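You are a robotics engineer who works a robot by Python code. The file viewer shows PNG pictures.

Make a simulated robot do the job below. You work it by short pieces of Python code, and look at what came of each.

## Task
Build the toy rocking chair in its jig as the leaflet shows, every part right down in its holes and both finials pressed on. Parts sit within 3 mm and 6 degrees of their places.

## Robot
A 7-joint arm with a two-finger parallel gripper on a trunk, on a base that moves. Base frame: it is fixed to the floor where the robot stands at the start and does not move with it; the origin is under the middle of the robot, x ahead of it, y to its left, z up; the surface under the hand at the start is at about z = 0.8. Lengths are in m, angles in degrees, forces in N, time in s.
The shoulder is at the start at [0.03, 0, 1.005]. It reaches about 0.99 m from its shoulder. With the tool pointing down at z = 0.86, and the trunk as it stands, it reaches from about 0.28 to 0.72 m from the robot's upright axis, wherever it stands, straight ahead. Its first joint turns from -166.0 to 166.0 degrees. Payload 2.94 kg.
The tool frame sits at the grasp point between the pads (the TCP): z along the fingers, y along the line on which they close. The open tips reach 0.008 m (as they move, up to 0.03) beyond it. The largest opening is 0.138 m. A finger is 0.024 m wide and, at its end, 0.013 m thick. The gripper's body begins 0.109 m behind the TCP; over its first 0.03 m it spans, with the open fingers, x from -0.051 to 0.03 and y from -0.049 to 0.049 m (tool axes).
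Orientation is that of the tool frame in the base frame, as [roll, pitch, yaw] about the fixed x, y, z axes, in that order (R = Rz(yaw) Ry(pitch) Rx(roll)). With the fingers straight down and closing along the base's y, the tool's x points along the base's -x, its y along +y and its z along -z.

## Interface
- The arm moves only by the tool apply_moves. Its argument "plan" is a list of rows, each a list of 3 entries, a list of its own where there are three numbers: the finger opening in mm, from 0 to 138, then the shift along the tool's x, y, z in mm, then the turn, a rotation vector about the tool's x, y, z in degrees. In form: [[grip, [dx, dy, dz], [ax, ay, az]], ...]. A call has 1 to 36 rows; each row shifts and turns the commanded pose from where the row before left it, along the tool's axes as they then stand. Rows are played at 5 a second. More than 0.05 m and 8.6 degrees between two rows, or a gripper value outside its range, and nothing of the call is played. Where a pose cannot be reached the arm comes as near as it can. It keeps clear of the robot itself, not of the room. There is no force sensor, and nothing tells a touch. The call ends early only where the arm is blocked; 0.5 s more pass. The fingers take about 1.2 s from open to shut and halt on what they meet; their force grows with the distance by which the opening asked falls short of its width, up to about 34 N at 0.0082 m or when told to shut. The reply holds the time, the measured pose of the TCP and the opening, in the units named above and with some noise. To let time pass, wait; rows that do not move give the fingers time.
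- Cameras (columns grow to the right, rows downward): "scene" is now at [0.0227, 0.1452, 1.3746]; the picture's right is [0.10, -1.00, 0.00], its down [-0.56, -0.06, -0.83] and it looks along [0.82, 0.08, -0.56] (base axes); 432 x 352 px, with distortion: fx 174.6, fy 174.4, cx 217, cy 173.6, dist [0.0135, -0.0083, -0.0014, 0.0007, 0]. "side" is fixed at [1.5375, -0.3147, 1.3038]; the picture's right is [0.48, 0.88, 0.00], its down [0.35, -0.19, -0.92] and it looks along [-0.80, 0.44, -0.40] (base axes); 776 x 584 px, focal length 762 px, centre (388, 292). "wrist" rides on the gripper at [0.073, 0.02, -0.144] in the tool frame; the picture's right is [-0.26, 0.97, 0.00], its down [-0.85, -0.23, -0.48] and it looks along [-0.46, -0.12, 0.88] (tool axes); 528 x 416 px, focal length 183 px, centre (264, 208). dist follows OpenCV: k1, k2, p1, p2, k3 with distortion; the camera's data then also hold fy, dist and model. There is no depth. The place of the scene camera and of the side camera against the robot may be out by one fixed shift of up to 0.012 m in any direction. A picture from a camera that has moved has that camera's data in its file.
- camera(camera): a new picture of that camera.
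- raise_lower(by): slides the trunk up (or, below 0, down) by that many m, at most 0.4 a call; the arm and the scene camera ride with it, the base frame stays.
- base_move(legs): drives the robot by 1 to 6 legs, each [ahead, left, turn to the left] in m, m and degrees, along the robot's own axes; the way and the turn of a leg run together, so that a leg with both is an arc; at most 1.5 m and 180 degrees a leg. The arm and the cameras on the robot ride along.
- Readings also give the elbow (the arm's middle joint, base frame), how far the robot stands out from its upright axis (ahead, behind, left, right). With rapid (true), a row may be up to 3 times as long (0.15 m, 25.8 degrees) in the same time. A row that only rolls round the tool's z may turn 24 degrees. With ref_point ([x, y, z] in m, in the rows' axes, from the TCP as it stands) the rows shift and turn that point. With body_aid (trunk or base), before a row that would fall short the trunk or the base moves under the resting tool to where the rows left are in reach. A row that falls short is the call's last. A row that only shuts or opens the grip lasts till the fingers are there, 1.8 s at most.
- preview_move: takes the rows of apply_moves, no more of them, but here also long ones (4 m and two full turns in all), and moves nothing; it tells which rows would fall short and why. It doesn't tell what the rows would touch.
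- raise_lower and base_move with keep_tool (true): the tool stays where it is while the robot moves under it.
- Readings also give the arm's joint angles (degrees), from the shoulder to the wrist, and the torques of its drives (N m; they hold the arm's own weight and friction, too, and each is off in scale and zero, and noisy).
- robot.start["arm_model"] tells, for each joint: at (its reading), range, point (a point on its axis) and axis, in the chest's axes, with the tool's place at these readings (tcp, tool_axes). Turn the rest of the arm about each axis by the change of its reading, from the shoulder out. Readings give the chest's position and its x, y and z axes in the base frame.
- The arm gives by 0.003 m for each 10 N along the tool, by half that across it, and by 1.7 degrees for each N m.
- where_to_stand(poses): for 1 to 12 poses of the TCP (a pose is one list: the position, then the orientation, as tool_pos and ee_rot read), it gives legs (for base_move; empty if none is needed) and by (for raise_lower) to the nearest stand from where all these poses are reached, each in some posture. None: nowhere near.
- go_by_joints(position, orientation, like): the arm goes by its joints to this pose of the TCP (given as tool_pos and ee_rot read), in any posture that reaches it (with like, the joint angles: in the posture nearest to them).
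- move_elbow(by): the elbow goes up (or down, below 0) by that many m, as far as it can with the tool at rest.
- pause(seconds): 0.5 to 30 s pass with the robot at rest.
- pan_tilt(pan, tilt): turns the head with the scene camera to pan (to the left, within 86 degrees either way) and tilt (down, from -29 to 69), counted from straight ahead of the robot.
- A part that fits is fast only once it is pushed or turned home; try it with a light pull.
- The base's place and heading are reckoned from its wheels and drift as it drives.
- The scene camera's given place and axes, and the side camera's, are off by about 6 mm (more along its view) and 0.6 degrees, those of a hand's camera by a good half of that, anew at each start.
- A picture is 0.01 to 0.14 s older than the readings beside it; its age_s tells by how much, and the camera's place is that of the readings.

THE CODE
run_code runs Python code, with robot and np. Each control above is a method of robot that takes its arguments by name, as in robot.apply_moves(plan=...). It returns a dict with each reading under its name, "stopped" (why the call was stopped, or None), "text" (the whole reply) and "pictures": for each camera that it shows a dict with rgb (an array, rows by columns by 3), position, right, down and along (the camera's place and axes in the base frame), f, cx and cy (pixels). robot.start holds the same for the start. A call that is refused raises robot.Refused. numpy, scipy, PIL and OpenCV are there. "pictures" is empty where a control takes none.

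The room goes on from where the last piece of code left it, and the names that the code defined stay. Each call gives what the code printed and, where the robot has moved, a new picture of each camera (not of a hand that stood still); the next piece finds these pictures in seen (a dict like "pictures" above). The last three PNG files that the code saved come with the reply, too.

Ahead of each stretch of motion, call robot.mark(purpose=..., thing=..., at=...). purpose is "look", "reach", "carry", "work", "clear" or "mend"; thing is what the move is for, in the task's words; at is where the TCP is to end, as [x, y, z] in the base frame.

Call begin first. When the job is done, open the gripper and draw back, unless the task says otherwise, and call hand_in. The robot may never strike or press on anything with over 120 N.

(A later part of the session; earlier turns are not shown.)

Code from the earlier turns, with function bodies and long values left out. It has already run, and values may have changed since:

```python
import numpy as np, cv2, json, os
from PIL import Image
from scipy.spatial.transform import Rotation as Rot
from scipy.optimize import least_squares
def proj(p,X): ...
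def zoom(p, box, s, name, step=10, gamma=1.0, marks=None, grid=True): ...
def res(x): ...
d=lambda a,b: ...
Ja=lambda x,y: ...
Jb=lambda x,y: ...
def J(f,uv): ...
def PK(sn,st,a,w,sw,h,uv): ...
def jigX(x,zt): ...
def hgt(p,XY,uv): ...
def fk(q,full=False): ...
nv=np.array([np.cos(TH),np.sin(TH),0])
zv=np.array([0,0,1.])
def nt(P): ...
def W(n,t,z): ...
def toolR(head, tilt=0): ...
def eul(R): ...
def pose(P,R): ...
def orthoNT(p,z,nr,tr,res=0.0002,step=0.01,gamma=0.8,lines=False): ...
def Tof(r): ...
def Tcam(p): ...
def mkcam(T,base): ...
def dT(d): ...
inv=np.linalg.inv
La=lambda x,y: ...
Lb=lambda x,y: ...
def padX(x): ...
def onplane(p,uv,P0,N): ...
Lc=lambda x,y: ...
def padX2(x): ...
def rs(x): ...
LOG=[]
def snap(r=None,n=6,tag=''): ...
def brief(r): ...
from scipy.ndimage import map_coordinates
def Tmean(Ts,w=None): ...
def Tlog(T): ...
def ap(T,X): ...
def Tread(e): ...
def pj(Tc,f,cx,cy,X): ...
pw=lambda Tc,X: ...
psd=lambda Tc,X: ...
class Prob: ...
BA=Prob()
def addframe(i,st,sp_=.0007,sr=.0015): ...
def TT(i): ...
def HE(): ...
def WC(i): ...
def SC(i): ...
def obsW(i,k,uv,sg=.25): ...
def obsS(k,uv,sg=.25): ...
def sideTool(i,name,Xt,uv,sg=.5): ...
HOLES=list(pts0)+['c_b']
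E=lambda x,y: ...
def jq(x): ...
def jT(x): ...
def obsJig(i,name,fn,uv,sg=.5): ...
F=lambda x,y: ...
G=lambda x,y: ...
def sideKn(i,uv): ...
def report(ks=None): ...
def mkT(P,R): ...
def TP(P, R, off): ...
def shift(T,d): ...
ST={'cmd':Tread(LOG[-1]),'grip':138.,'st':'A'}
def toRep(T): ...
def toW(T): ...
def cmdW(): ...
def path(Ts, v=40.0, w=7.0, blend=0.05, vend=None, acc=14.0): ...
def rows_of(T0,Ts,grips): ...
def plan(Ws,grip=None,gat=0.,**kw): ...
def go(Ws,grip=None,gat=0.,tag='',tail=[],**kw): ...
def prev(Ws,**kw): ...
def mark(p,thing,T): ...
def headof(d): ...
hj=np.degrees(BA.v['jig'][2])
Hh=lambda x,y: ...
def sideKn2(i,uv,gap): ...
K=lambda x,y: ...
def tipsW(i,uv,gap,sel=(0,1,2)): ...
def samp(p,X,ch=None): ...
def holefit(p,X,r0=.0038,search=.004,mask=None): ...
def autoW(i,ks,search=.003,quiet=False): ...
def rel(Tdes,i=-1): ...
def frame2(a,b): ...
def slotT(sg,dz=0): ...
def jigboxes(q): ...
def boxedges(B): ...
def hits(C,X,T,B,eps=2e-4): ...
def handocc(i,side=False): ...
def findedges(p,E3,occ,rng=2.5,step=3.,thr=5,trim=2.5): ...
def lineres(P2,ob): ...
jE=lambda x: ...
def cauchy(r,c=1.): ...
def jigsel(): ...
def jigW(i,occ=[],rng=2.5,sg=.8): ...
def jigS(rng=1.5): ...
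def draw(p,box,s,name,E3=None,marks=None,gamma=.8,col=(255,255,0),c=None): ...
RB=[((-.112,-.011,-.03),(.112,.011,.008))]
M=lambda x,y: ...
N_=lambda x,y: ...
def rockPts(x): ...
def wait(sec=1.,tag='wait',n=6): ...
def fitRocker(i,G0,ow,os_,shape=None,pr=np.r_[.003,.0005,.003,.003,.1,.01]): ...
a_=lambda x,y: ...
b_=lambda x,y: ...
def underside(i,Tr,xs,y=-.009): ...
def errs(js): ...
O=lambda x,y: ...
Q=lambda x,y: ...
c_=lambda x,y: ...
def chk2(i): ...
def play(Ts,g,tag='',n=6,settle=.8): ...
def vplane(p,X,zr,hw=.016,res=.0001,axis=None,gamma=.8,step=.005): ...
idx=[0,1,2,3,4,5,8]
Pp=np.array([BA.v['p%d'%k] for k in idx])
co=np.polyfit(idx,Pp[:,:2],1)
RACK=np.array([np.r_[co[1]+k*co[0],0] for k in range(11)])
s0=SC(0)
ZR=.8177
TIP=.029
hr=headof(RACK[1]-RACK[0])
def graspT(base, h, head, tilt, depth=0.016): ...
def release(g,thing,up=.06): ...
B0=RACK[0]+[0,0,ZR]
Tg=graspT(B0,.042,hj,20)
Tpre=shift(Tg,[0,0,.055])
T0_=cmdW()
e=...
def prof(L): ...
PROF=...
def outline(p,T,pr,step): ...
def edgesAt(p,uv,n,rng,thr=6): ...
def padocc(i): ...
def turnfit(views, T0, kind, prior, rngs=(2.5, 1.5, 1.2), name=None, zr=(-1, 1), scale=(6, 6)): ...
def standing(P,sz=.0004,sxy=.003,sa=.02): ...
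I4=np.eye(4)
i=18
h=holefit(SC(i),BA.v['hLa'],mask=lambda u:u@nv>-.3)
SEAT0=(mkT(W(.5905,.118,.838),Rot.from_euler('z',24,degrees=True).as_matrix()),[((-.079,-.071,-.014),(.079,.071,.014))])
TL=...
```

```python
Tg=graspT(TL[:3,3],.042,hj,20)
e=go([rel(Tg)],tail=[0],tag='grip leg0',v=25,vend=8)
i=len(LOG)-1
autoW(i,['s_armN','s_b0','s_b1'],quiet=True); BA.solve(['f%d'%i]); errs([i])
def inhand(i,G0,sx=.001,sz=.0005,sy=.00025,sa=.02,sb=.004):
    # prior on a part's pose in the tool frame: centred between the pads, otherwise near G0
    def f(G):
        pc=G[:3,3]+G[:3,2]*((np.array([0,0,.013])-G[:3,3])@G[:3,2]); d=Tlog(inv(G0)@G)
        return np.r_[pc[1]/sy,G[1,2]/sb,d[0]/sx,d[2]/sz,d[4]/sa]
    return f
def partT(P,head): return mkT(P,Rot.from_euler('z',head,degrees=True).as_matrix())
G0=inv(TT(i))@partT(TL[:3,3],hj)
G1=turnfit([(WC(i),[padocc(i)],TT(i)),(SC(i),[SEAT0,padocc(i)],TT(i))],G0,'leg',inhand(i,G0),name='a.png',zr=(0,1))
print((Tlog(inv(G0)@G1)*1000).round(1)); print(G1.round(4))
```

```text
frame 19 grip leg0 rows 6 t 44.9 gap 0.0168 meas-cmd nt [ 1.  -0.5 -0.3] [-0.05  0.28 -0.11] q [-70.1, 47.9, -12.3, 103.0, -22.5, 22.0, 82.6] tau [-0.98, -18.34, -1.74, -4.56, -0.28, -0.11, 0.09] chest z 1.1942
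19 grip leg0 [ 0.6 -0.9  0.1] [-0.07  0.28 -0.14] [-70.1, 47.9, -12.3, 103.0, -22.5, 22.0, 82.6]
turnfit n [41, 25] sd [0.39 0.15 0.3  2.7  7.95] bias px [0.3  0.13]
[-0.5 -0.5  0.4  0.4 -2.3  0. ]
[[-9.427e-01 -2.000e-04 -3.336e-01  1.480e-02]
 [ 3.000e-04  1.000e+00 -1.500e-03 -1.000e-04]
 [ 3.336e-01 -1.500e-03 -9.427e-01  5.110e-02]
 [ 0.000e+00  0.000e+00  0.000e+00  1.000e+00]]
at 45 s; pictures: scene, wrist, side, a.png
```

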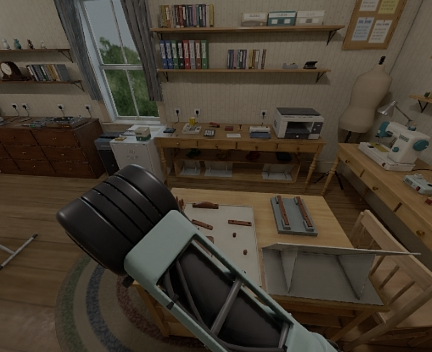

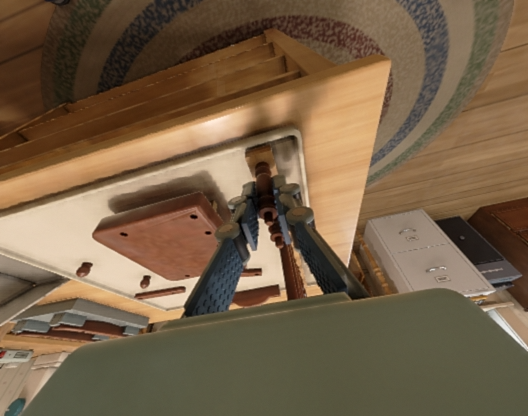

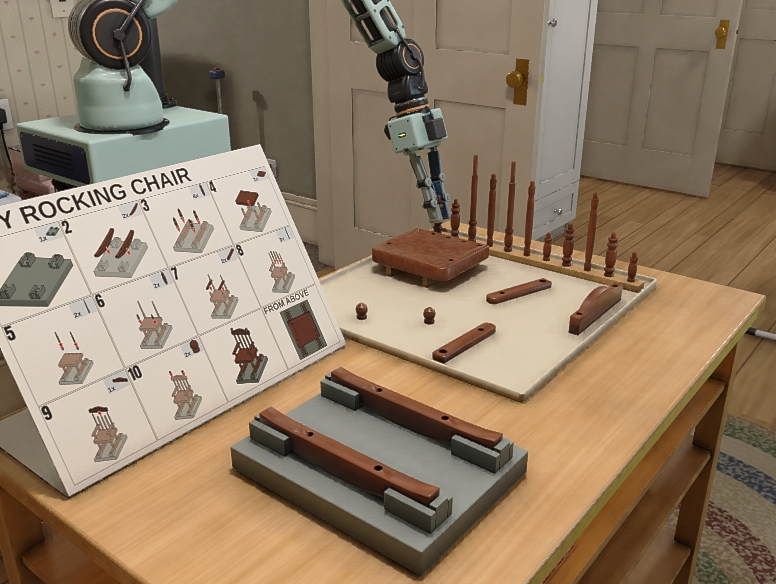

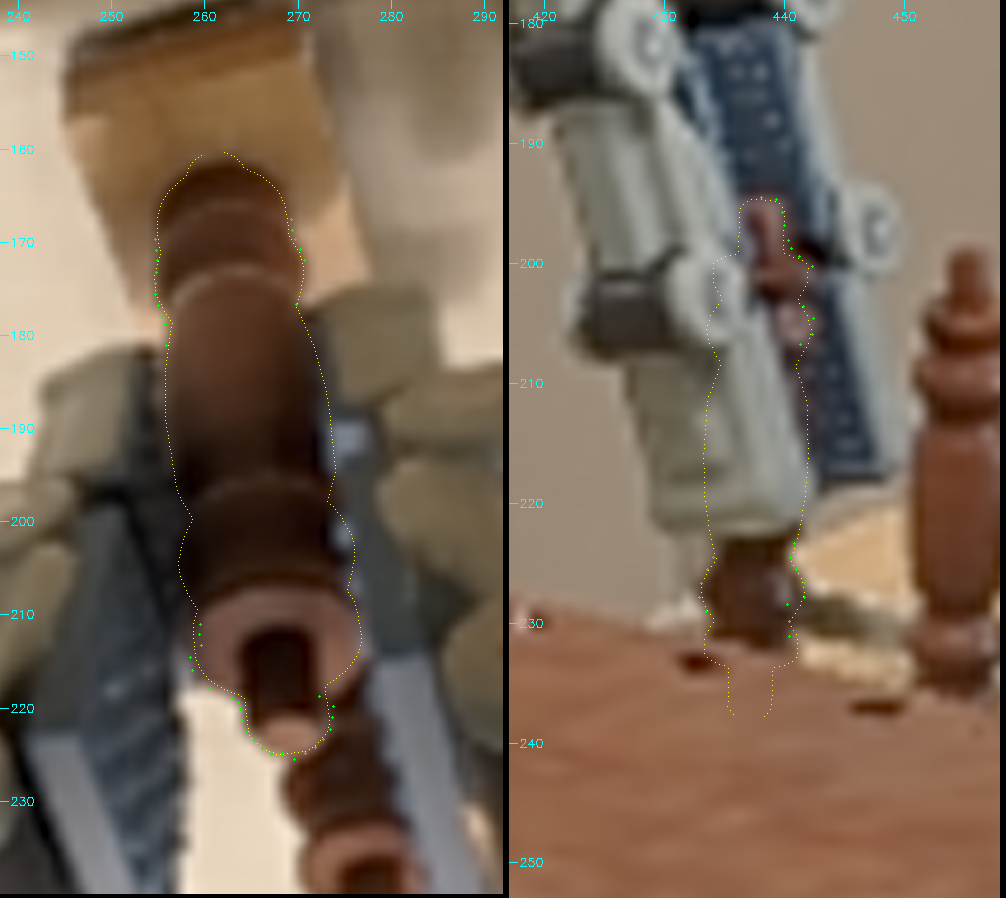

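```python
BIAS=W(.0006,0,-.0006)
def carry(Tp,via,thing,hover=.017,out=.016,tag='hover',**kw):
    T0_=cmdW(); mark('carry',thing,Tp)
    Ta,ga=plan([shift(T0_,[0,0,out])],v=7,acc=5,vend=20)
    Tb,u=path([Ta[-1]]+[toRep(T) for T in via+[shift(Tp,[0,0,hover+.05]-BIAS),shift(Tp,[0,0,hover]-BIAS)]],vend=9,acc=16,**kw)
    return play(Ta+Tb,[ST['grip']]*(len(Ta)+len(Tb)),tag)
HK='hRa'; Tp=partT(BA.v[HK],hj)@inv(G1); T0_=cmdW()
e=carry(Tp,[shift(T0_,[0,0,.085]),shift(T0_,W(.06,-.15,.095)),shift(Tp,W(-.01,.22,.07))],'leg',blend=[.03,.08,.08,.035])
RO=lambda:[(slotT(1),RB),(slotT(-1),RB)]
def partocc(T,kind):
    z,r=PROF[kind]; m=r.max()+.002; return (T,[((-m,-m,z[0]-.002),(m,m,z[-1]+.002))])
i=len(LOG)-1
for it in range(3):
    ob=jigW(i,RO()+[partocc(TT(i)@G1,'leg')],rng=2.5 if it==0 else 1.5); BA.solve(['f%d'%i])
autoW(i,['hLa','hLb']); BA.solve(); errs([i])
G1=turnfit([(WC(i),[padocc(i)],TT(i)),(SC(i),[padocc(i)],TT(i))],G1,'leg',inhand(i,G1),name='a.png')
def off(i,G,P,z=-.01):
    T=TT(i)@G; print('tip-hole nt mm',(nt(ap(T,[0,0,z])-P)*1000).round(2),'axis deg',np.degrees(nt(T[:3,2])[:2]).round(2))
off(i,G1,BA.v[HK])
zoom(e['w'],(200,110,330,240),8,'b.png',gamma=.7,marks=proj(WC(i),BA.v[HK]))
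zoom(e['s'],(270,380,350,450),14,'c.png',gamma=.7,marks=proj(SC(i),BA.v[HK]))
```

```text
frame 20 hover rows 29 t 51.9 gap 0.0168 meas-cmd nt [ 1.2  1.  -1.4] [ 0.15 -0.22  0.07] q [35.0, 57.0, 19.7, 72.3, -13.4, 35.0, -17.1] tau [-0.13, -22.31, 3.07, -6.67, 0.07, -0.61, 0.08] chest z 1.1947
20 hLa [0.1 0. ] d 7.5 rms 0.05 36
20 hLb [0.1 0.3] d 7.5 rms 0.11 36
20 hover [ 0.8  0.8 -1.4] [ 0.17 -0.23  0.07] [35.0, 57.0, 19.7, 72.3, -13.4, 35.0, -17.1]
turnfit n [48, 77] sd [0.21 0.16 0.14 2.64 3.96] bias px [0.23 0.41]
tip-hole nt mm [0.16 1.12 6.18] axis deg [-0.03 -0.19]
at 52 s; pictures: scene, wrist, side, a.png, b.png, c.png
```

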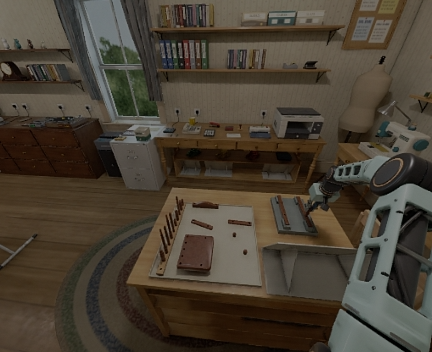

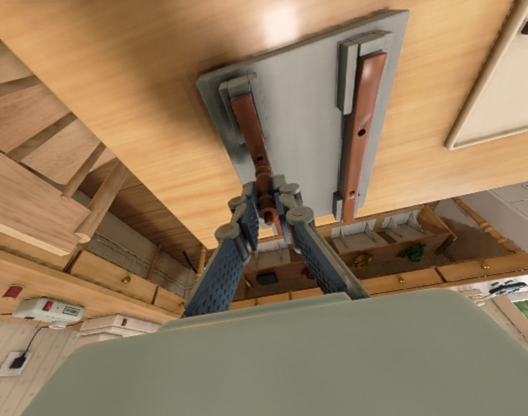

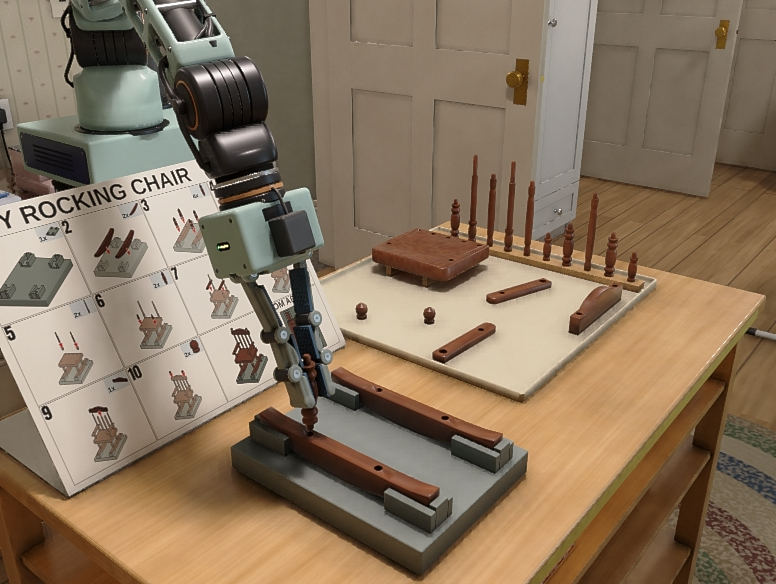

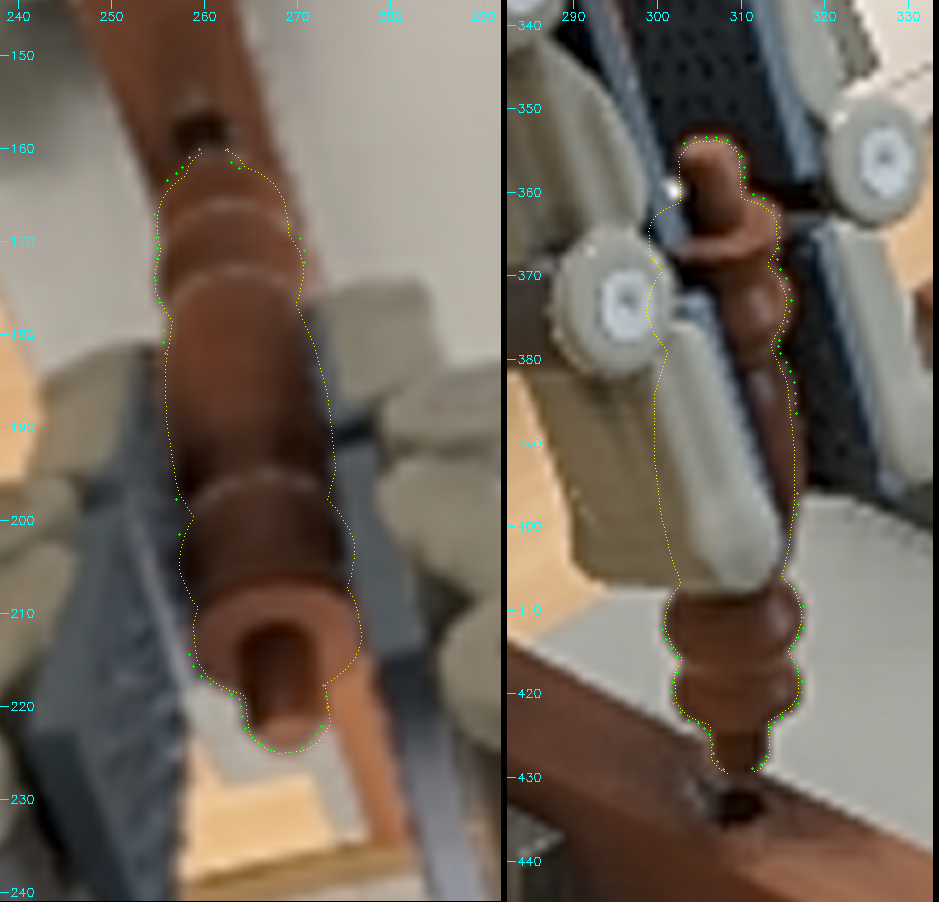

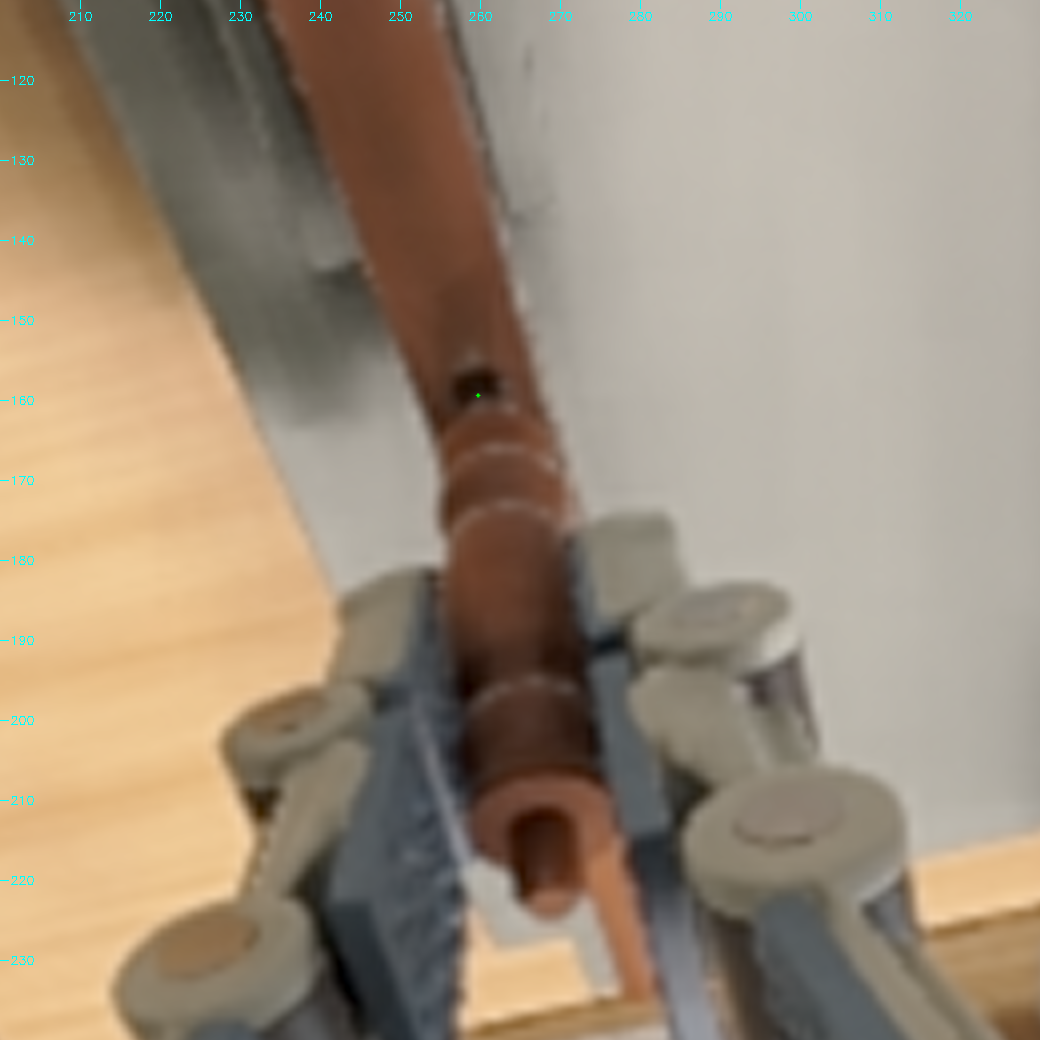

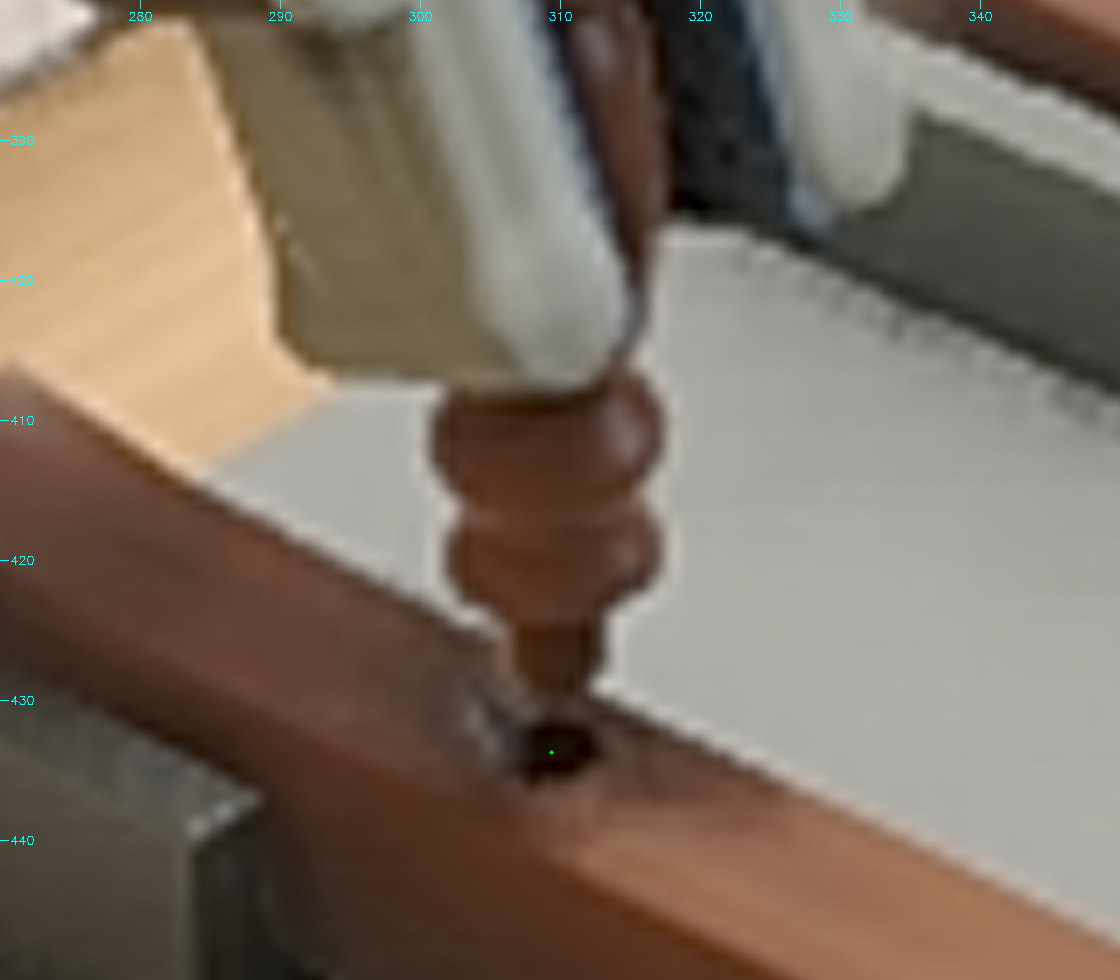

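```python
CUR=dict(G=G1,kind='leg',P=BA.v[HK].copy(),holes=['hLa','hLb'],occ=RO(),socc=[])
def locate(i,occ,holes,rng=1.5):
    for it in range(2):
        ob=jigW(i,occ,rng=rng if it==0 else 1.5); BA.solve(['f%d'%i])
    if holes: autoW(i,holes,search=.0015,quiet=True); BA.solve(['f%d'%i])
def meas(i=None,name=None,zr=(-1,1),fit=True,rng=1.5):
    i=len(LOG)-1 if i is None else i; c=CUR
    locate(i,c['occ']+[partocc(TT(i)@c['G'],c['kind'])],c['holes'],rng)
    G=c['G']
    if fit:
        G=turnfit([(WC(i),[padocc(i)],TT(i)),(SC(i),[padocc(i)]+c['socc'],TT(i))],c['G'],c['kind'],inhand(i,c['G'],sx=.0005,sa=.01,sz=.001),name=name,zr=zr)
        print('slip',(Tlog(inv(c['G'])@G)*1000).round(1)); c['G']=G
    off(i,G,c['P']); T=TT(i)@G; c['d']=ap(T,[0,0,-.01])-c['P']; c['T']=T
def nudge(z,tag='',rot=False,lat=1.,**kw):
    # bring the tenon's tip to height z over the hole, on its axis
    d=CUR['d']; T=cmdW()
    if rot:
        a=CUR['T'][:3,2]; Rr=Rot.from_rotvec(np.cross(a,zv)).as_matrix(); tip=CUR['P']+d; T=mkT(tip+Rr@(T[:3,3]-tip),Rr@T[:3,:3])
    T=shift(T,[-d[0]*lat,-d[1]*lat,z-d[2]]); kw={**dict(v=4,acc=3),**kw}
    return go([T],tag=tag,**kw)
T=TT(i)@G1; CUR['d']=ap(T,[0,0,-.01])-CUR['P']; CUR['T']=T
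e=nudge(.0015,'mouth'); meas(name='a.png'); errs([len(LOG)-1])
```

```text
frame 21 mouth rows 3 t 53.9 gap 0.0168 meas-cmd nt [ 0.2  0.8 -2. ] [ 0.06  0.25 -0.02] q [34.9, 57.7, 19.5, 71.6, -13.5, 35.4, -17.2] tau [-0.51, -22.5, 3.49, -6.22, 0.08, -0.59, 0.05] chest z 1.1947
turnfit n [55, 65] sd [0.21 0.17 0.16 2.6  4.07] bias px [0.2  0.41]
slip [ 0.1 -0.1 -0.1  1.  -2.8  0. ]
tip-hole nt mm [-1.01 -0.95  0.85] axis deg [ 0.25 -0.16]
21 mouth [ 0.1  0.  -2. ] [ 0.08  0.22 -0.01] [34.9, 57.7, 19.5, 71.6, -13.5, 35.4, -17.2]
at 54 s; pictures: scene, wrist, side, a.png
```

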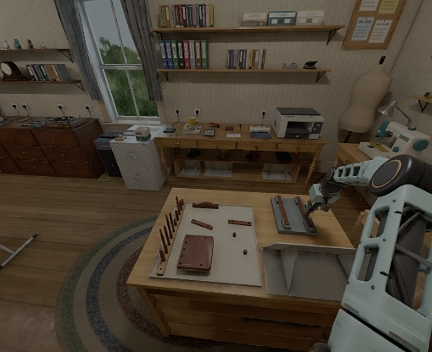

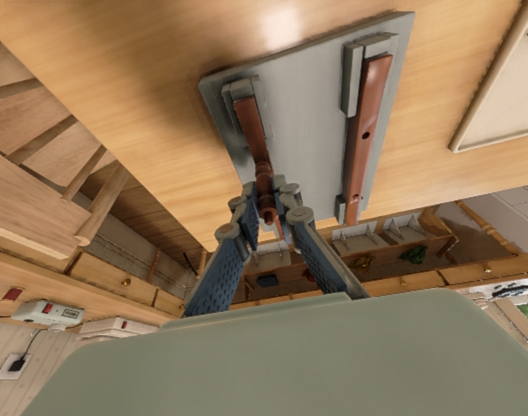

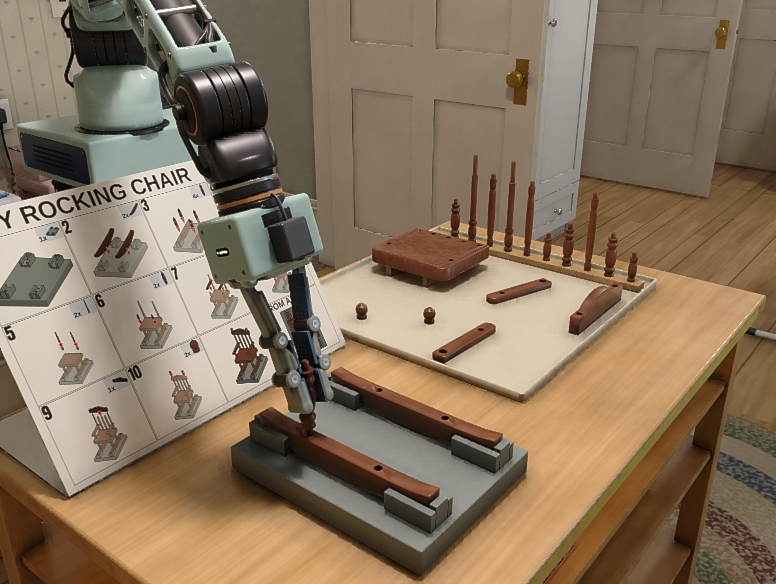

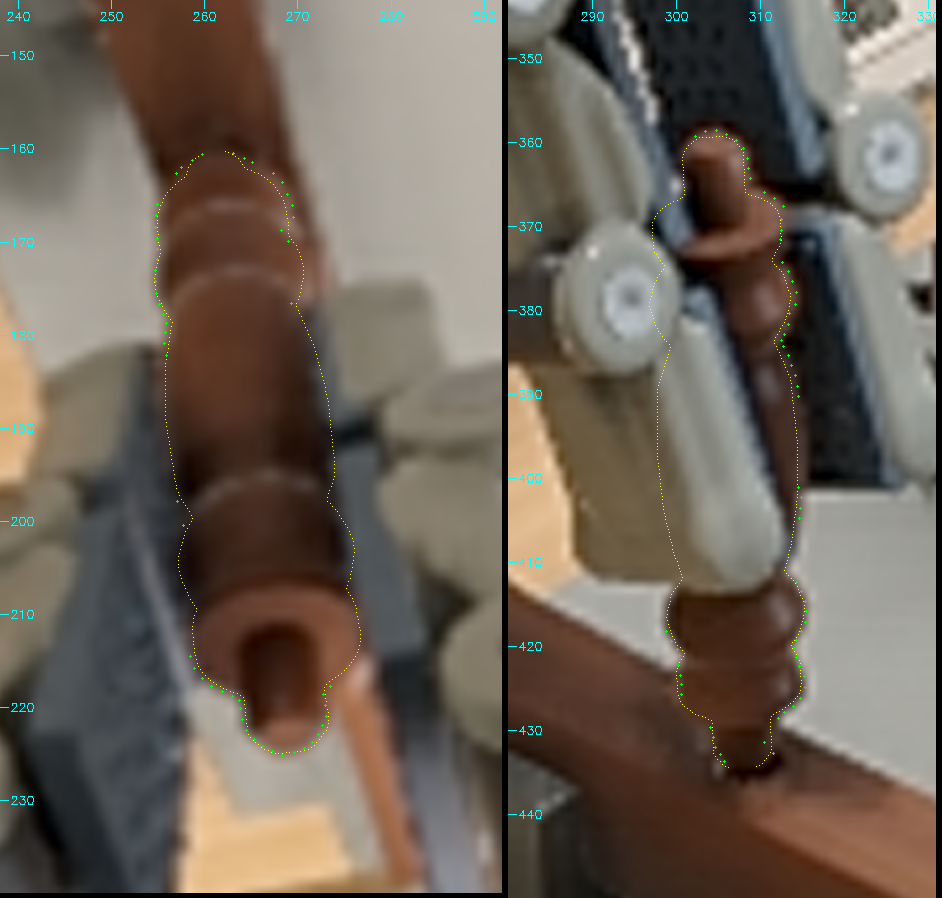

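```python
e=go([shift(cmdW(),W(.0007,.0009,0))],tag='nudge',v=3,acc=3); meas(); errs([len(LOG)-1])
```

```text
frame 22 nudge rows 1 t 55.1 gap 0.0168 meas-cmd nt [ 0.8  1.  -0.8] [ 0.1   0.25 -0.  ] q [34.8, 57.7, 19.4, 71.5, -13.5, 35.5, -17.1] tau [-0.69, -22.42, 3.48, -6.88, 0.01, -0.61, 0.05] chest z 1.1947
turnfit n [47, 73] sd [0.2  0.17 0.16 2.68 3.75] bias px [0.16 0.42]
slip [ 0.1 -0.1 -0.  -2.8  2.6  0. ]
tip-hole nt mm [-0.01 -0.03  1.86] axis deg [ 0.4  -0.03]
22 nudge [ 0.3  0.1 -1. ] [0.11 0.22 0.01] [34.8, 57.7, 19.4, 71.5, -13.5, 35.5, -17.1]
at 55 s; pictures: scene, wrist, side
```

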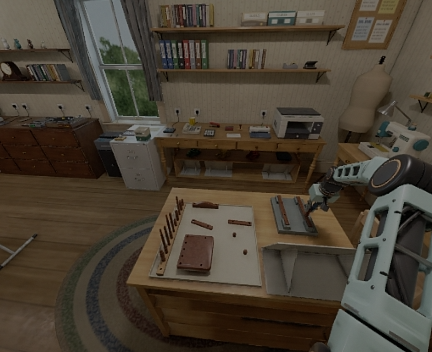

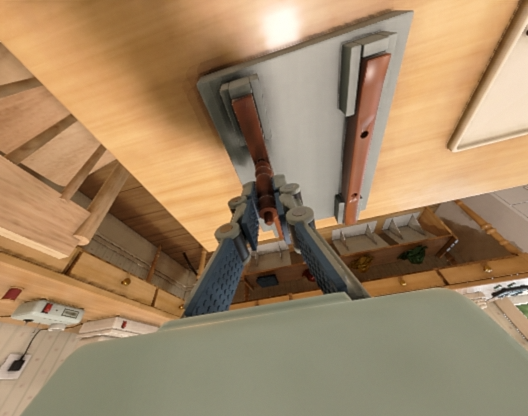

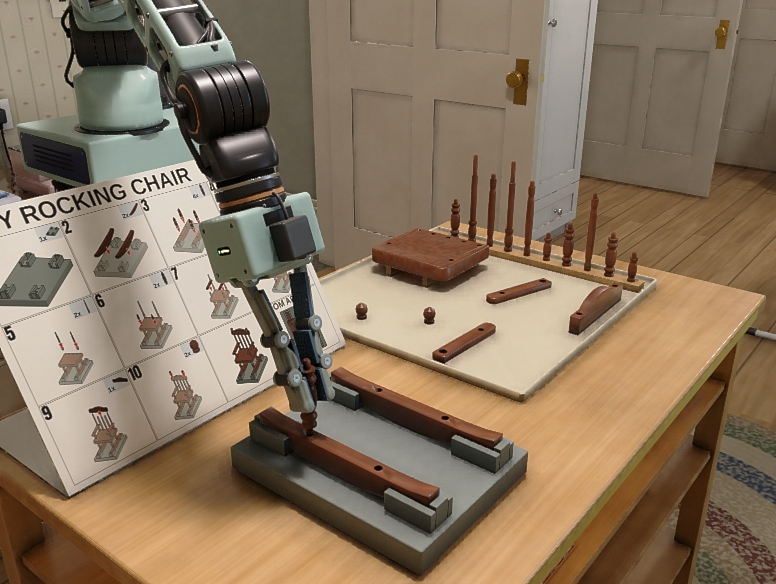

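```python
e=nudge(-.0115,'insert',v=3,acc=1.5); meas(name='a.png',zr=(0,1)); errs([len(LOG)-1])
```

```text
frame 23 insert rows 7 t 57.6 gap 0.0168 meas-cmd nt [ 0.6 -0.7  1.4] [-0.01  0.11  0.1 ] q [34.6, 58.8, 19.2, 71.4, -13.6, 34.3, -17.2] tau [-0.65, -19.46, 2.65, -5.46, -0.01, -0.5, 0.09] chest z 1.1932
turnfit n [35, 49] sd [0.27 0.19 0.17 2.81 4.31] bias px [0.15 0.56]
slip [-0.2 -0.2 -0.3  0.2  2.8  0. ]
tip-hole nt mm [-0.13 -0.47 -9.59] axis deg [0.45 0.03]
23 insert [ 0.3 -0.1  1.2] [0.03 0.11 0.06] [34.6, 58.8, 19.2, 71.4, -13.6, 34.3, -17.2]
at 58 s; pictures: scene, wrist, side, a.png
```

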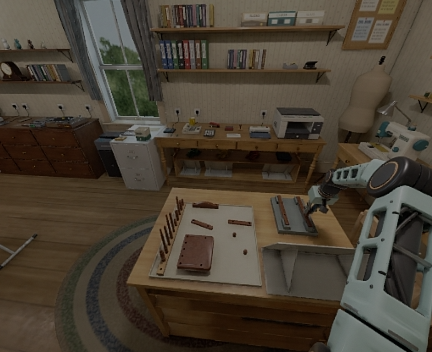

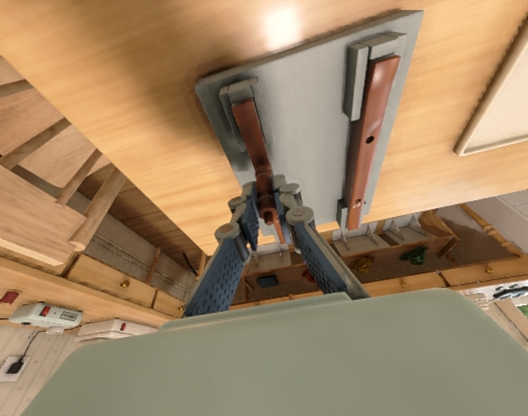

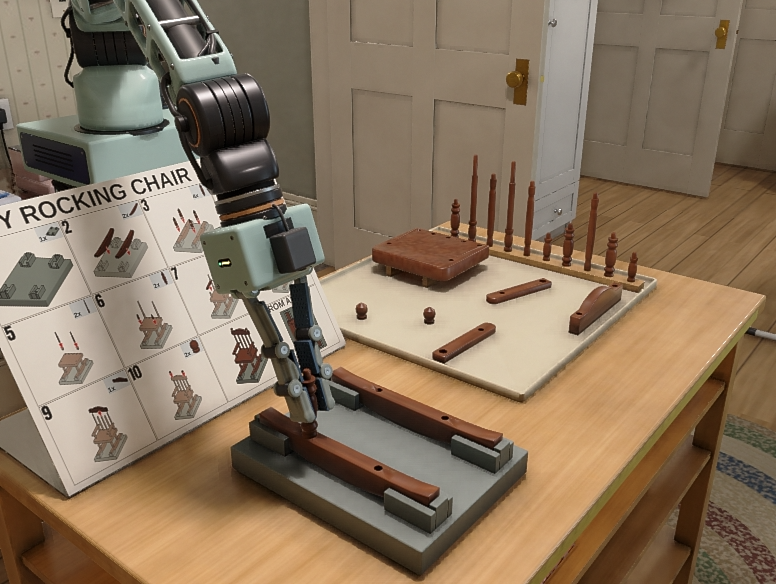

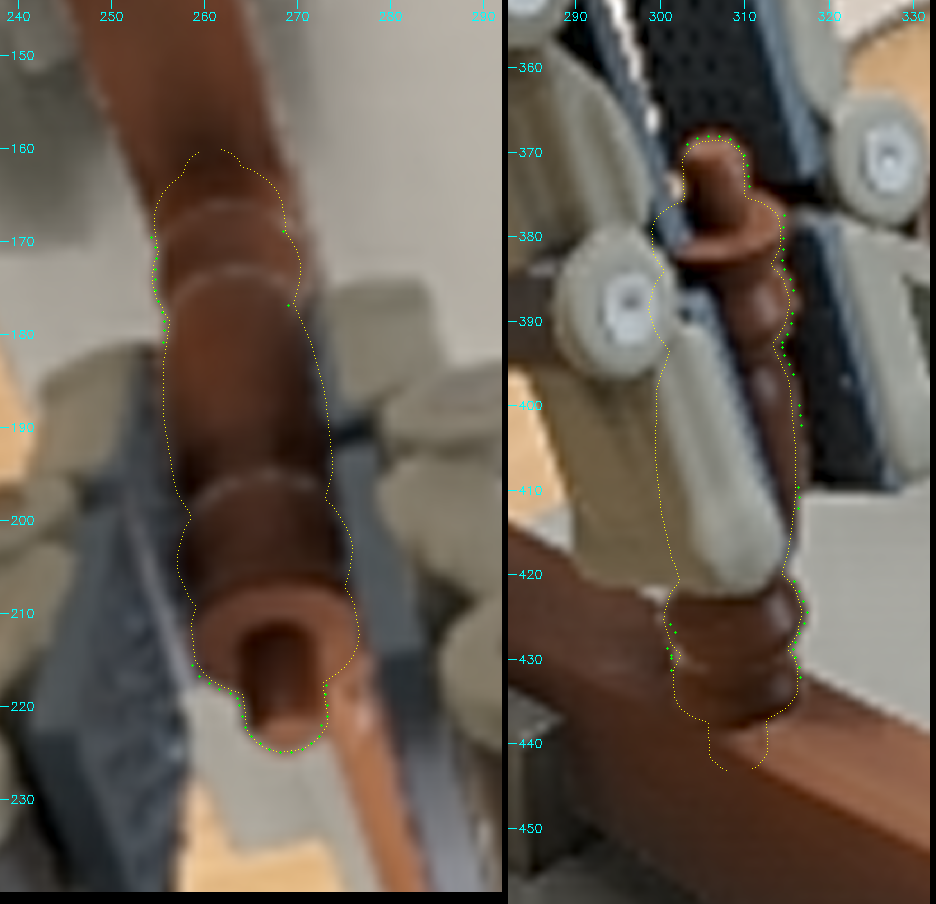

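```python
def pressrel(dz,g,thing,pr=True):
    T=ST['cmd']; 
    if pr:
        mark('work',thing,shift(cmdW(),[0,0,-dz]))
        Ts=[shift(T,[0,0,-dz/2]),shift(T,[0,0,-dz]),shift(T,[0,0,-dz])]
        r=robot.apply_moves(plan=rows_of(T,Ts,[ST['grip']]*3)); print('press tau',r['joint torques'],'z err',round((r['tool_pos'][2]-Ts[-1][2,3])*1000,1)); ST['cmd']=Ts[-1]
    mark('clear',thing,shift(cmdW(),[0,0,.06]))
    Tn=shift(T,[0,0,.001]); rows=rows_of(ST['cmd'],[Tn,Tn],[ST['grip'],g]); robot.apply_moves(plan=rows); ST['cmd']=Tn; ST['grip']=g
pressrel(.004,34,'leg')
B1=RACK[1]+[0,0,ZR]+W(.0003,.0002,0); Tg=graspT(B1,.042,hj,20); Tpre=shift(Tg,[0,0,.045]); T0_=cmdW()
mark('reach','leg',Tg)
e=go([shift(T0_,[0,0,.085]),shift(T0_,W(-.01,.22,.085)),shift(Tpre,W(.02,-.12,.03)),shift(Tpre,W(-.005,0,.03)),Tpre],tag='pre leg1',blend=[.025,.08,.06,.025],vend=8)
i=len(LOG)-1
autoW(i,['s_armN','s_b0','s_b1','s_armF'],quiet=True); BA.solve(); errs([i])
TL=turnfit([(WC(i),[padocc(i)],I4),(SC(20),[SEAT0],I4),(WC(2),[],I4)],mkT(B1,np.eye(3)),'leg',standing(B1),name='a.png',zr=(.0,1))
print((nt(TL[:3,3])*1000).round(1),nt(TL[:3,2]).round(4))
TA=turnfit([(SC(i),[],I4)],mkT(BA.v['hRa'],np.eye(3)),'leg',standing(BA.v['hRa'],sz=.002,sxy=.0004),name='b.png',zr=(.0,1))
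print((nt(TA[:3,3]-BA.v['hRa'])*1000).round(1),nt(TA[:3,2]).round(4))
```

```text
press tau [-0.18, -15.36, 1.36, -3.05, -0.21, -0.17, 0.0] z err 5.4
frame 24 pre leg1 rows 26 t 65.5 gap 0.0343 meas-cmd nt [-0.1  1.2  0.3] [ 0.12 -0.1  -0.16] q [-64.6, 43.8, -9.8, 99.7, -22.1, 27.7, 76.8] tau [-0.07, -18.42, -1.33, -5.59, -0.3, -0.2, 0.05] chest z 1.1932
24 pre leg1 [-0.4  1.   0.4] [ 0.12 -0.09 -0.15] [-64.6, 43.8, -9.8, 99.7, -22.1, 27.7, 76.8]
turnfit n [69, 67, 62] sd [0.2  0.15 0.21 3.49 4.13] bias px [0.17 0.09 0.08]
[548.2 257.7 817.9] [ 0.0025 -0.0032  1.    ]
turnfit n [117] sd [ 0.38  0.18  0.45  5.12 11.5 ] bias px [0.34]
[ 0.  -0.   0.1] [-0.0125  0.0118  0.9999]
at 65 s; pictures: scene, wrist, side, a.png, b.png
```

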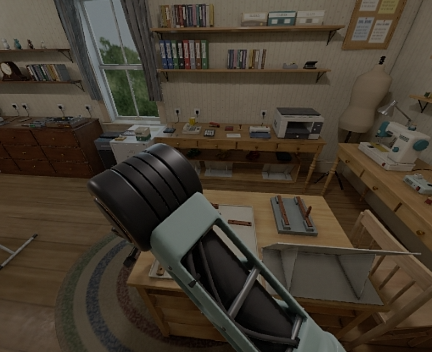

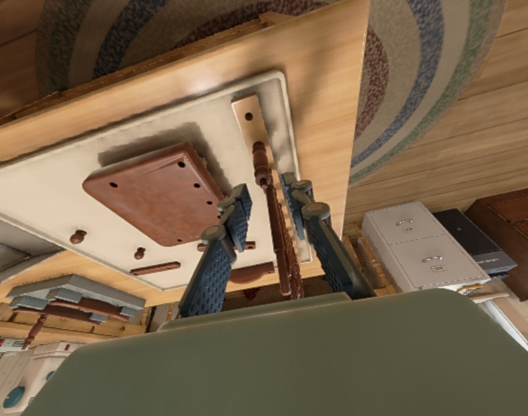

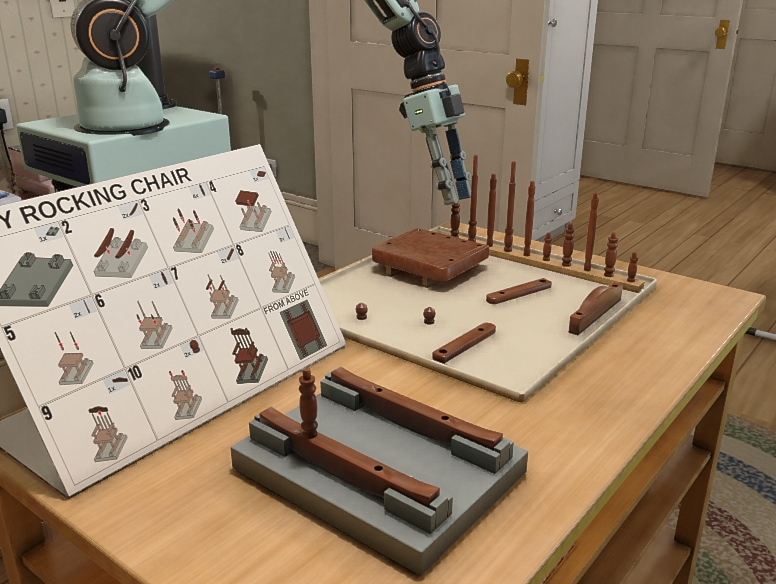

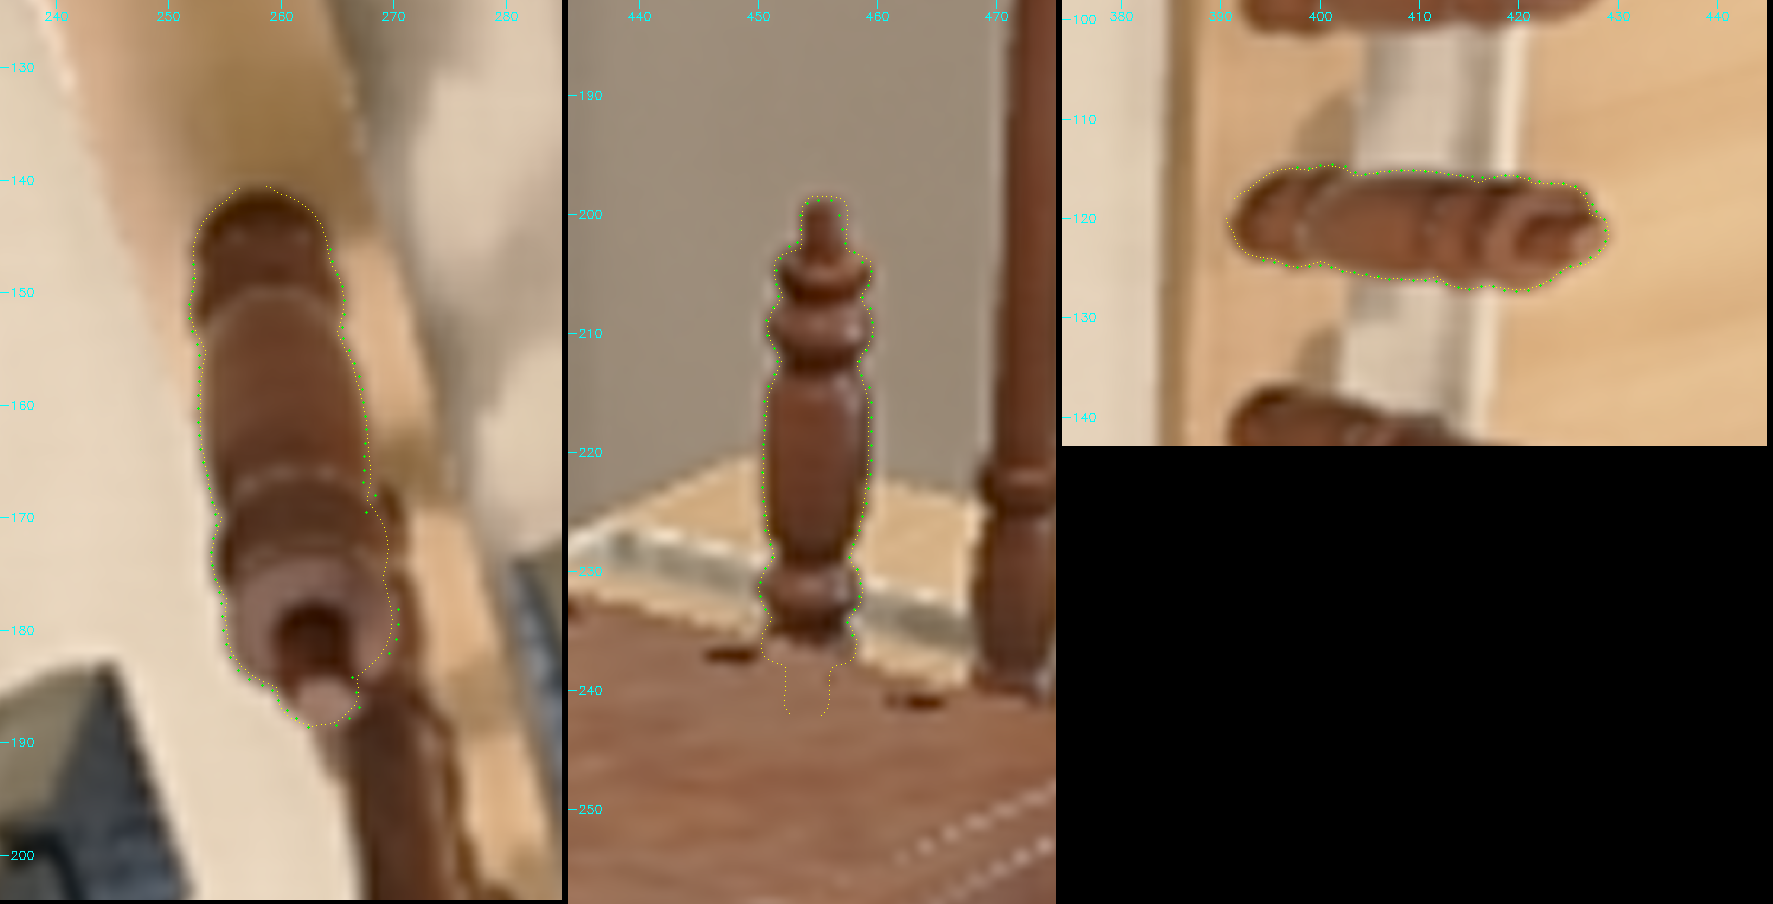

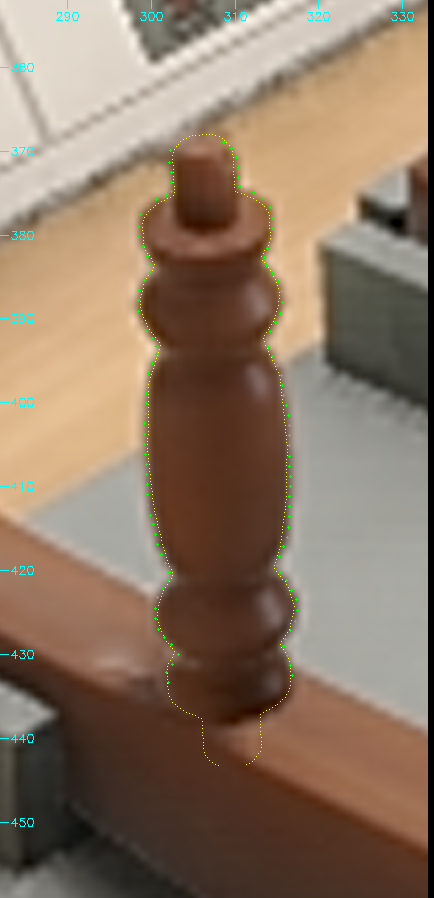

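```python
Tg=graspT(TL[:3,3],.042,hj,20)
e=go([shift(Tg,-W(.0002,.0001,.0003))],tail=[0],tag='grip leg1',v=25,vend=6)
i=len(LOG)-1
autoW(i,['s_armN','s_b0','s_b1'],quiet=True); BA.solve(['f%d'%i]); errs([i])
G0=inv(TT(i))@partT(TL[:3,3],hj)
G1=turnfit([(WC(i),[padocc(i)],TT(i)),(SC(i),[SEAT0,padocc(i)],TT(i))],G0,'leg',inhand(i,G0),zr=(0,1))
print((Tlog(inv(G0)@G1)*1000).round(1))
assert .015<e['r']['finger_gap']<.018
BIAS=W(.0003,0,-.0012)
def carry(Tp,via,thing,hover=.016,out=.016,tag='hover',appr=.05,slow=.012,**kw):
    T0_=cmdW(); mark('carry',thing,Tp)
    Ta,ga=plan([shift(T0_,[0,0,out])],v=7,acc=5,vend=20) if out else ([ST['cmd']],0)
    kw={**dict(vend=11,acc=16),**kw}
    Tb,u=path([Ta[-1]]+[toRep(T) for T in via+[shift(Tp,[0,0,hover+appr]-BIAS),shift(Tp,[0,0,hover+slow]-BIAS)]],**kw)
    Tc=[shift(Tb[-1],[0,0,-slow*f]) for f in (.35,.63,.85,1)]
    Ts=(Ta if out else [])+Tb+Tc
    return play(Ts,[ST['grip']]*len(Ts),tag)
HK='hLa'; Tp=partT(BA.v[HK],hj)@inv(G1); T0_=cmdW()
e=carry(Tp,[shift(T0_,[0,0,.085]),shift(T0_,W(.01,-.13,.095)),shift(Tp,W(-.01,.16,.07))],'leg',blend=[.03,.07,.07,.035])
LEGS=[partocc(mkT(BA.v['hRa'],np.eye(3)),'leg')]
CUR=dict(G=G1,kind='leg',P=BA.v[HK].copy(),holes=['hRb'],occ=RO()+LEGS,socc=LEGS)
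meas(name='a.png',rng=2.5); errs([len(LOG)-1])
```

```text
frame 25 grip leg1 rows 6 t 68.2 gap 0.0165 meas-cmd nt [0.1 0.3 0.5] [ 0.16 -0.11 -0.01] q [-65.5, 49.3, -11.2, 99.1, -22.3, 23.0, 78.7] tau [-0.65, -19.08, -1.81, -4.92, -0.2, -0.22, 0.08] chest z 1.1932
25 grip leg1 [-0.2 -0.2  0.9] [ 0.15 -0.11 -0.04] [-65.5, 49.3, -11.2, 99.1, -22.3, 23.0, 78.7]
turnfit n [36, 27] sd [0.39 0.15 0.3  2.86 8.27] bias px [0.18 0.08]
[-0.1 -0.3  0.4  1.   3.   0. ]
frame 26 hover rows 30 t 75.3 gap 0.0165 meas-cmd nt [ 0.  -0.9 -0.9] [ 0.03 -0.05 -0.03] q [24.1, 50.8, 15.5, 84.1, -13.5, 27.0, -5.4] tau [-0.36, -20.87, 2.6, -6.91, -0.02, -0.64, 0.07] chest z 1.1933
turnfit n [38, 75] sd [0.16 0.14 0.16 2.64 3.97] bias px [0.3  0.28]
slip [ 0.1  0.1 -0.  -0.2  3.4  0. ]
tip-hole nt mm [-0.67 -0.03  6.27] axis deg [ 0.15 -0.  ]
26 hover [-0.5 -0.1 -0.9] [ 0.02 -0.04  0.01] [24.1, 50.8, 15.5, 84.1, -13.5, 27.0, -5.4]
at 75 s; pictures: scene, wrist, side, a.png
```

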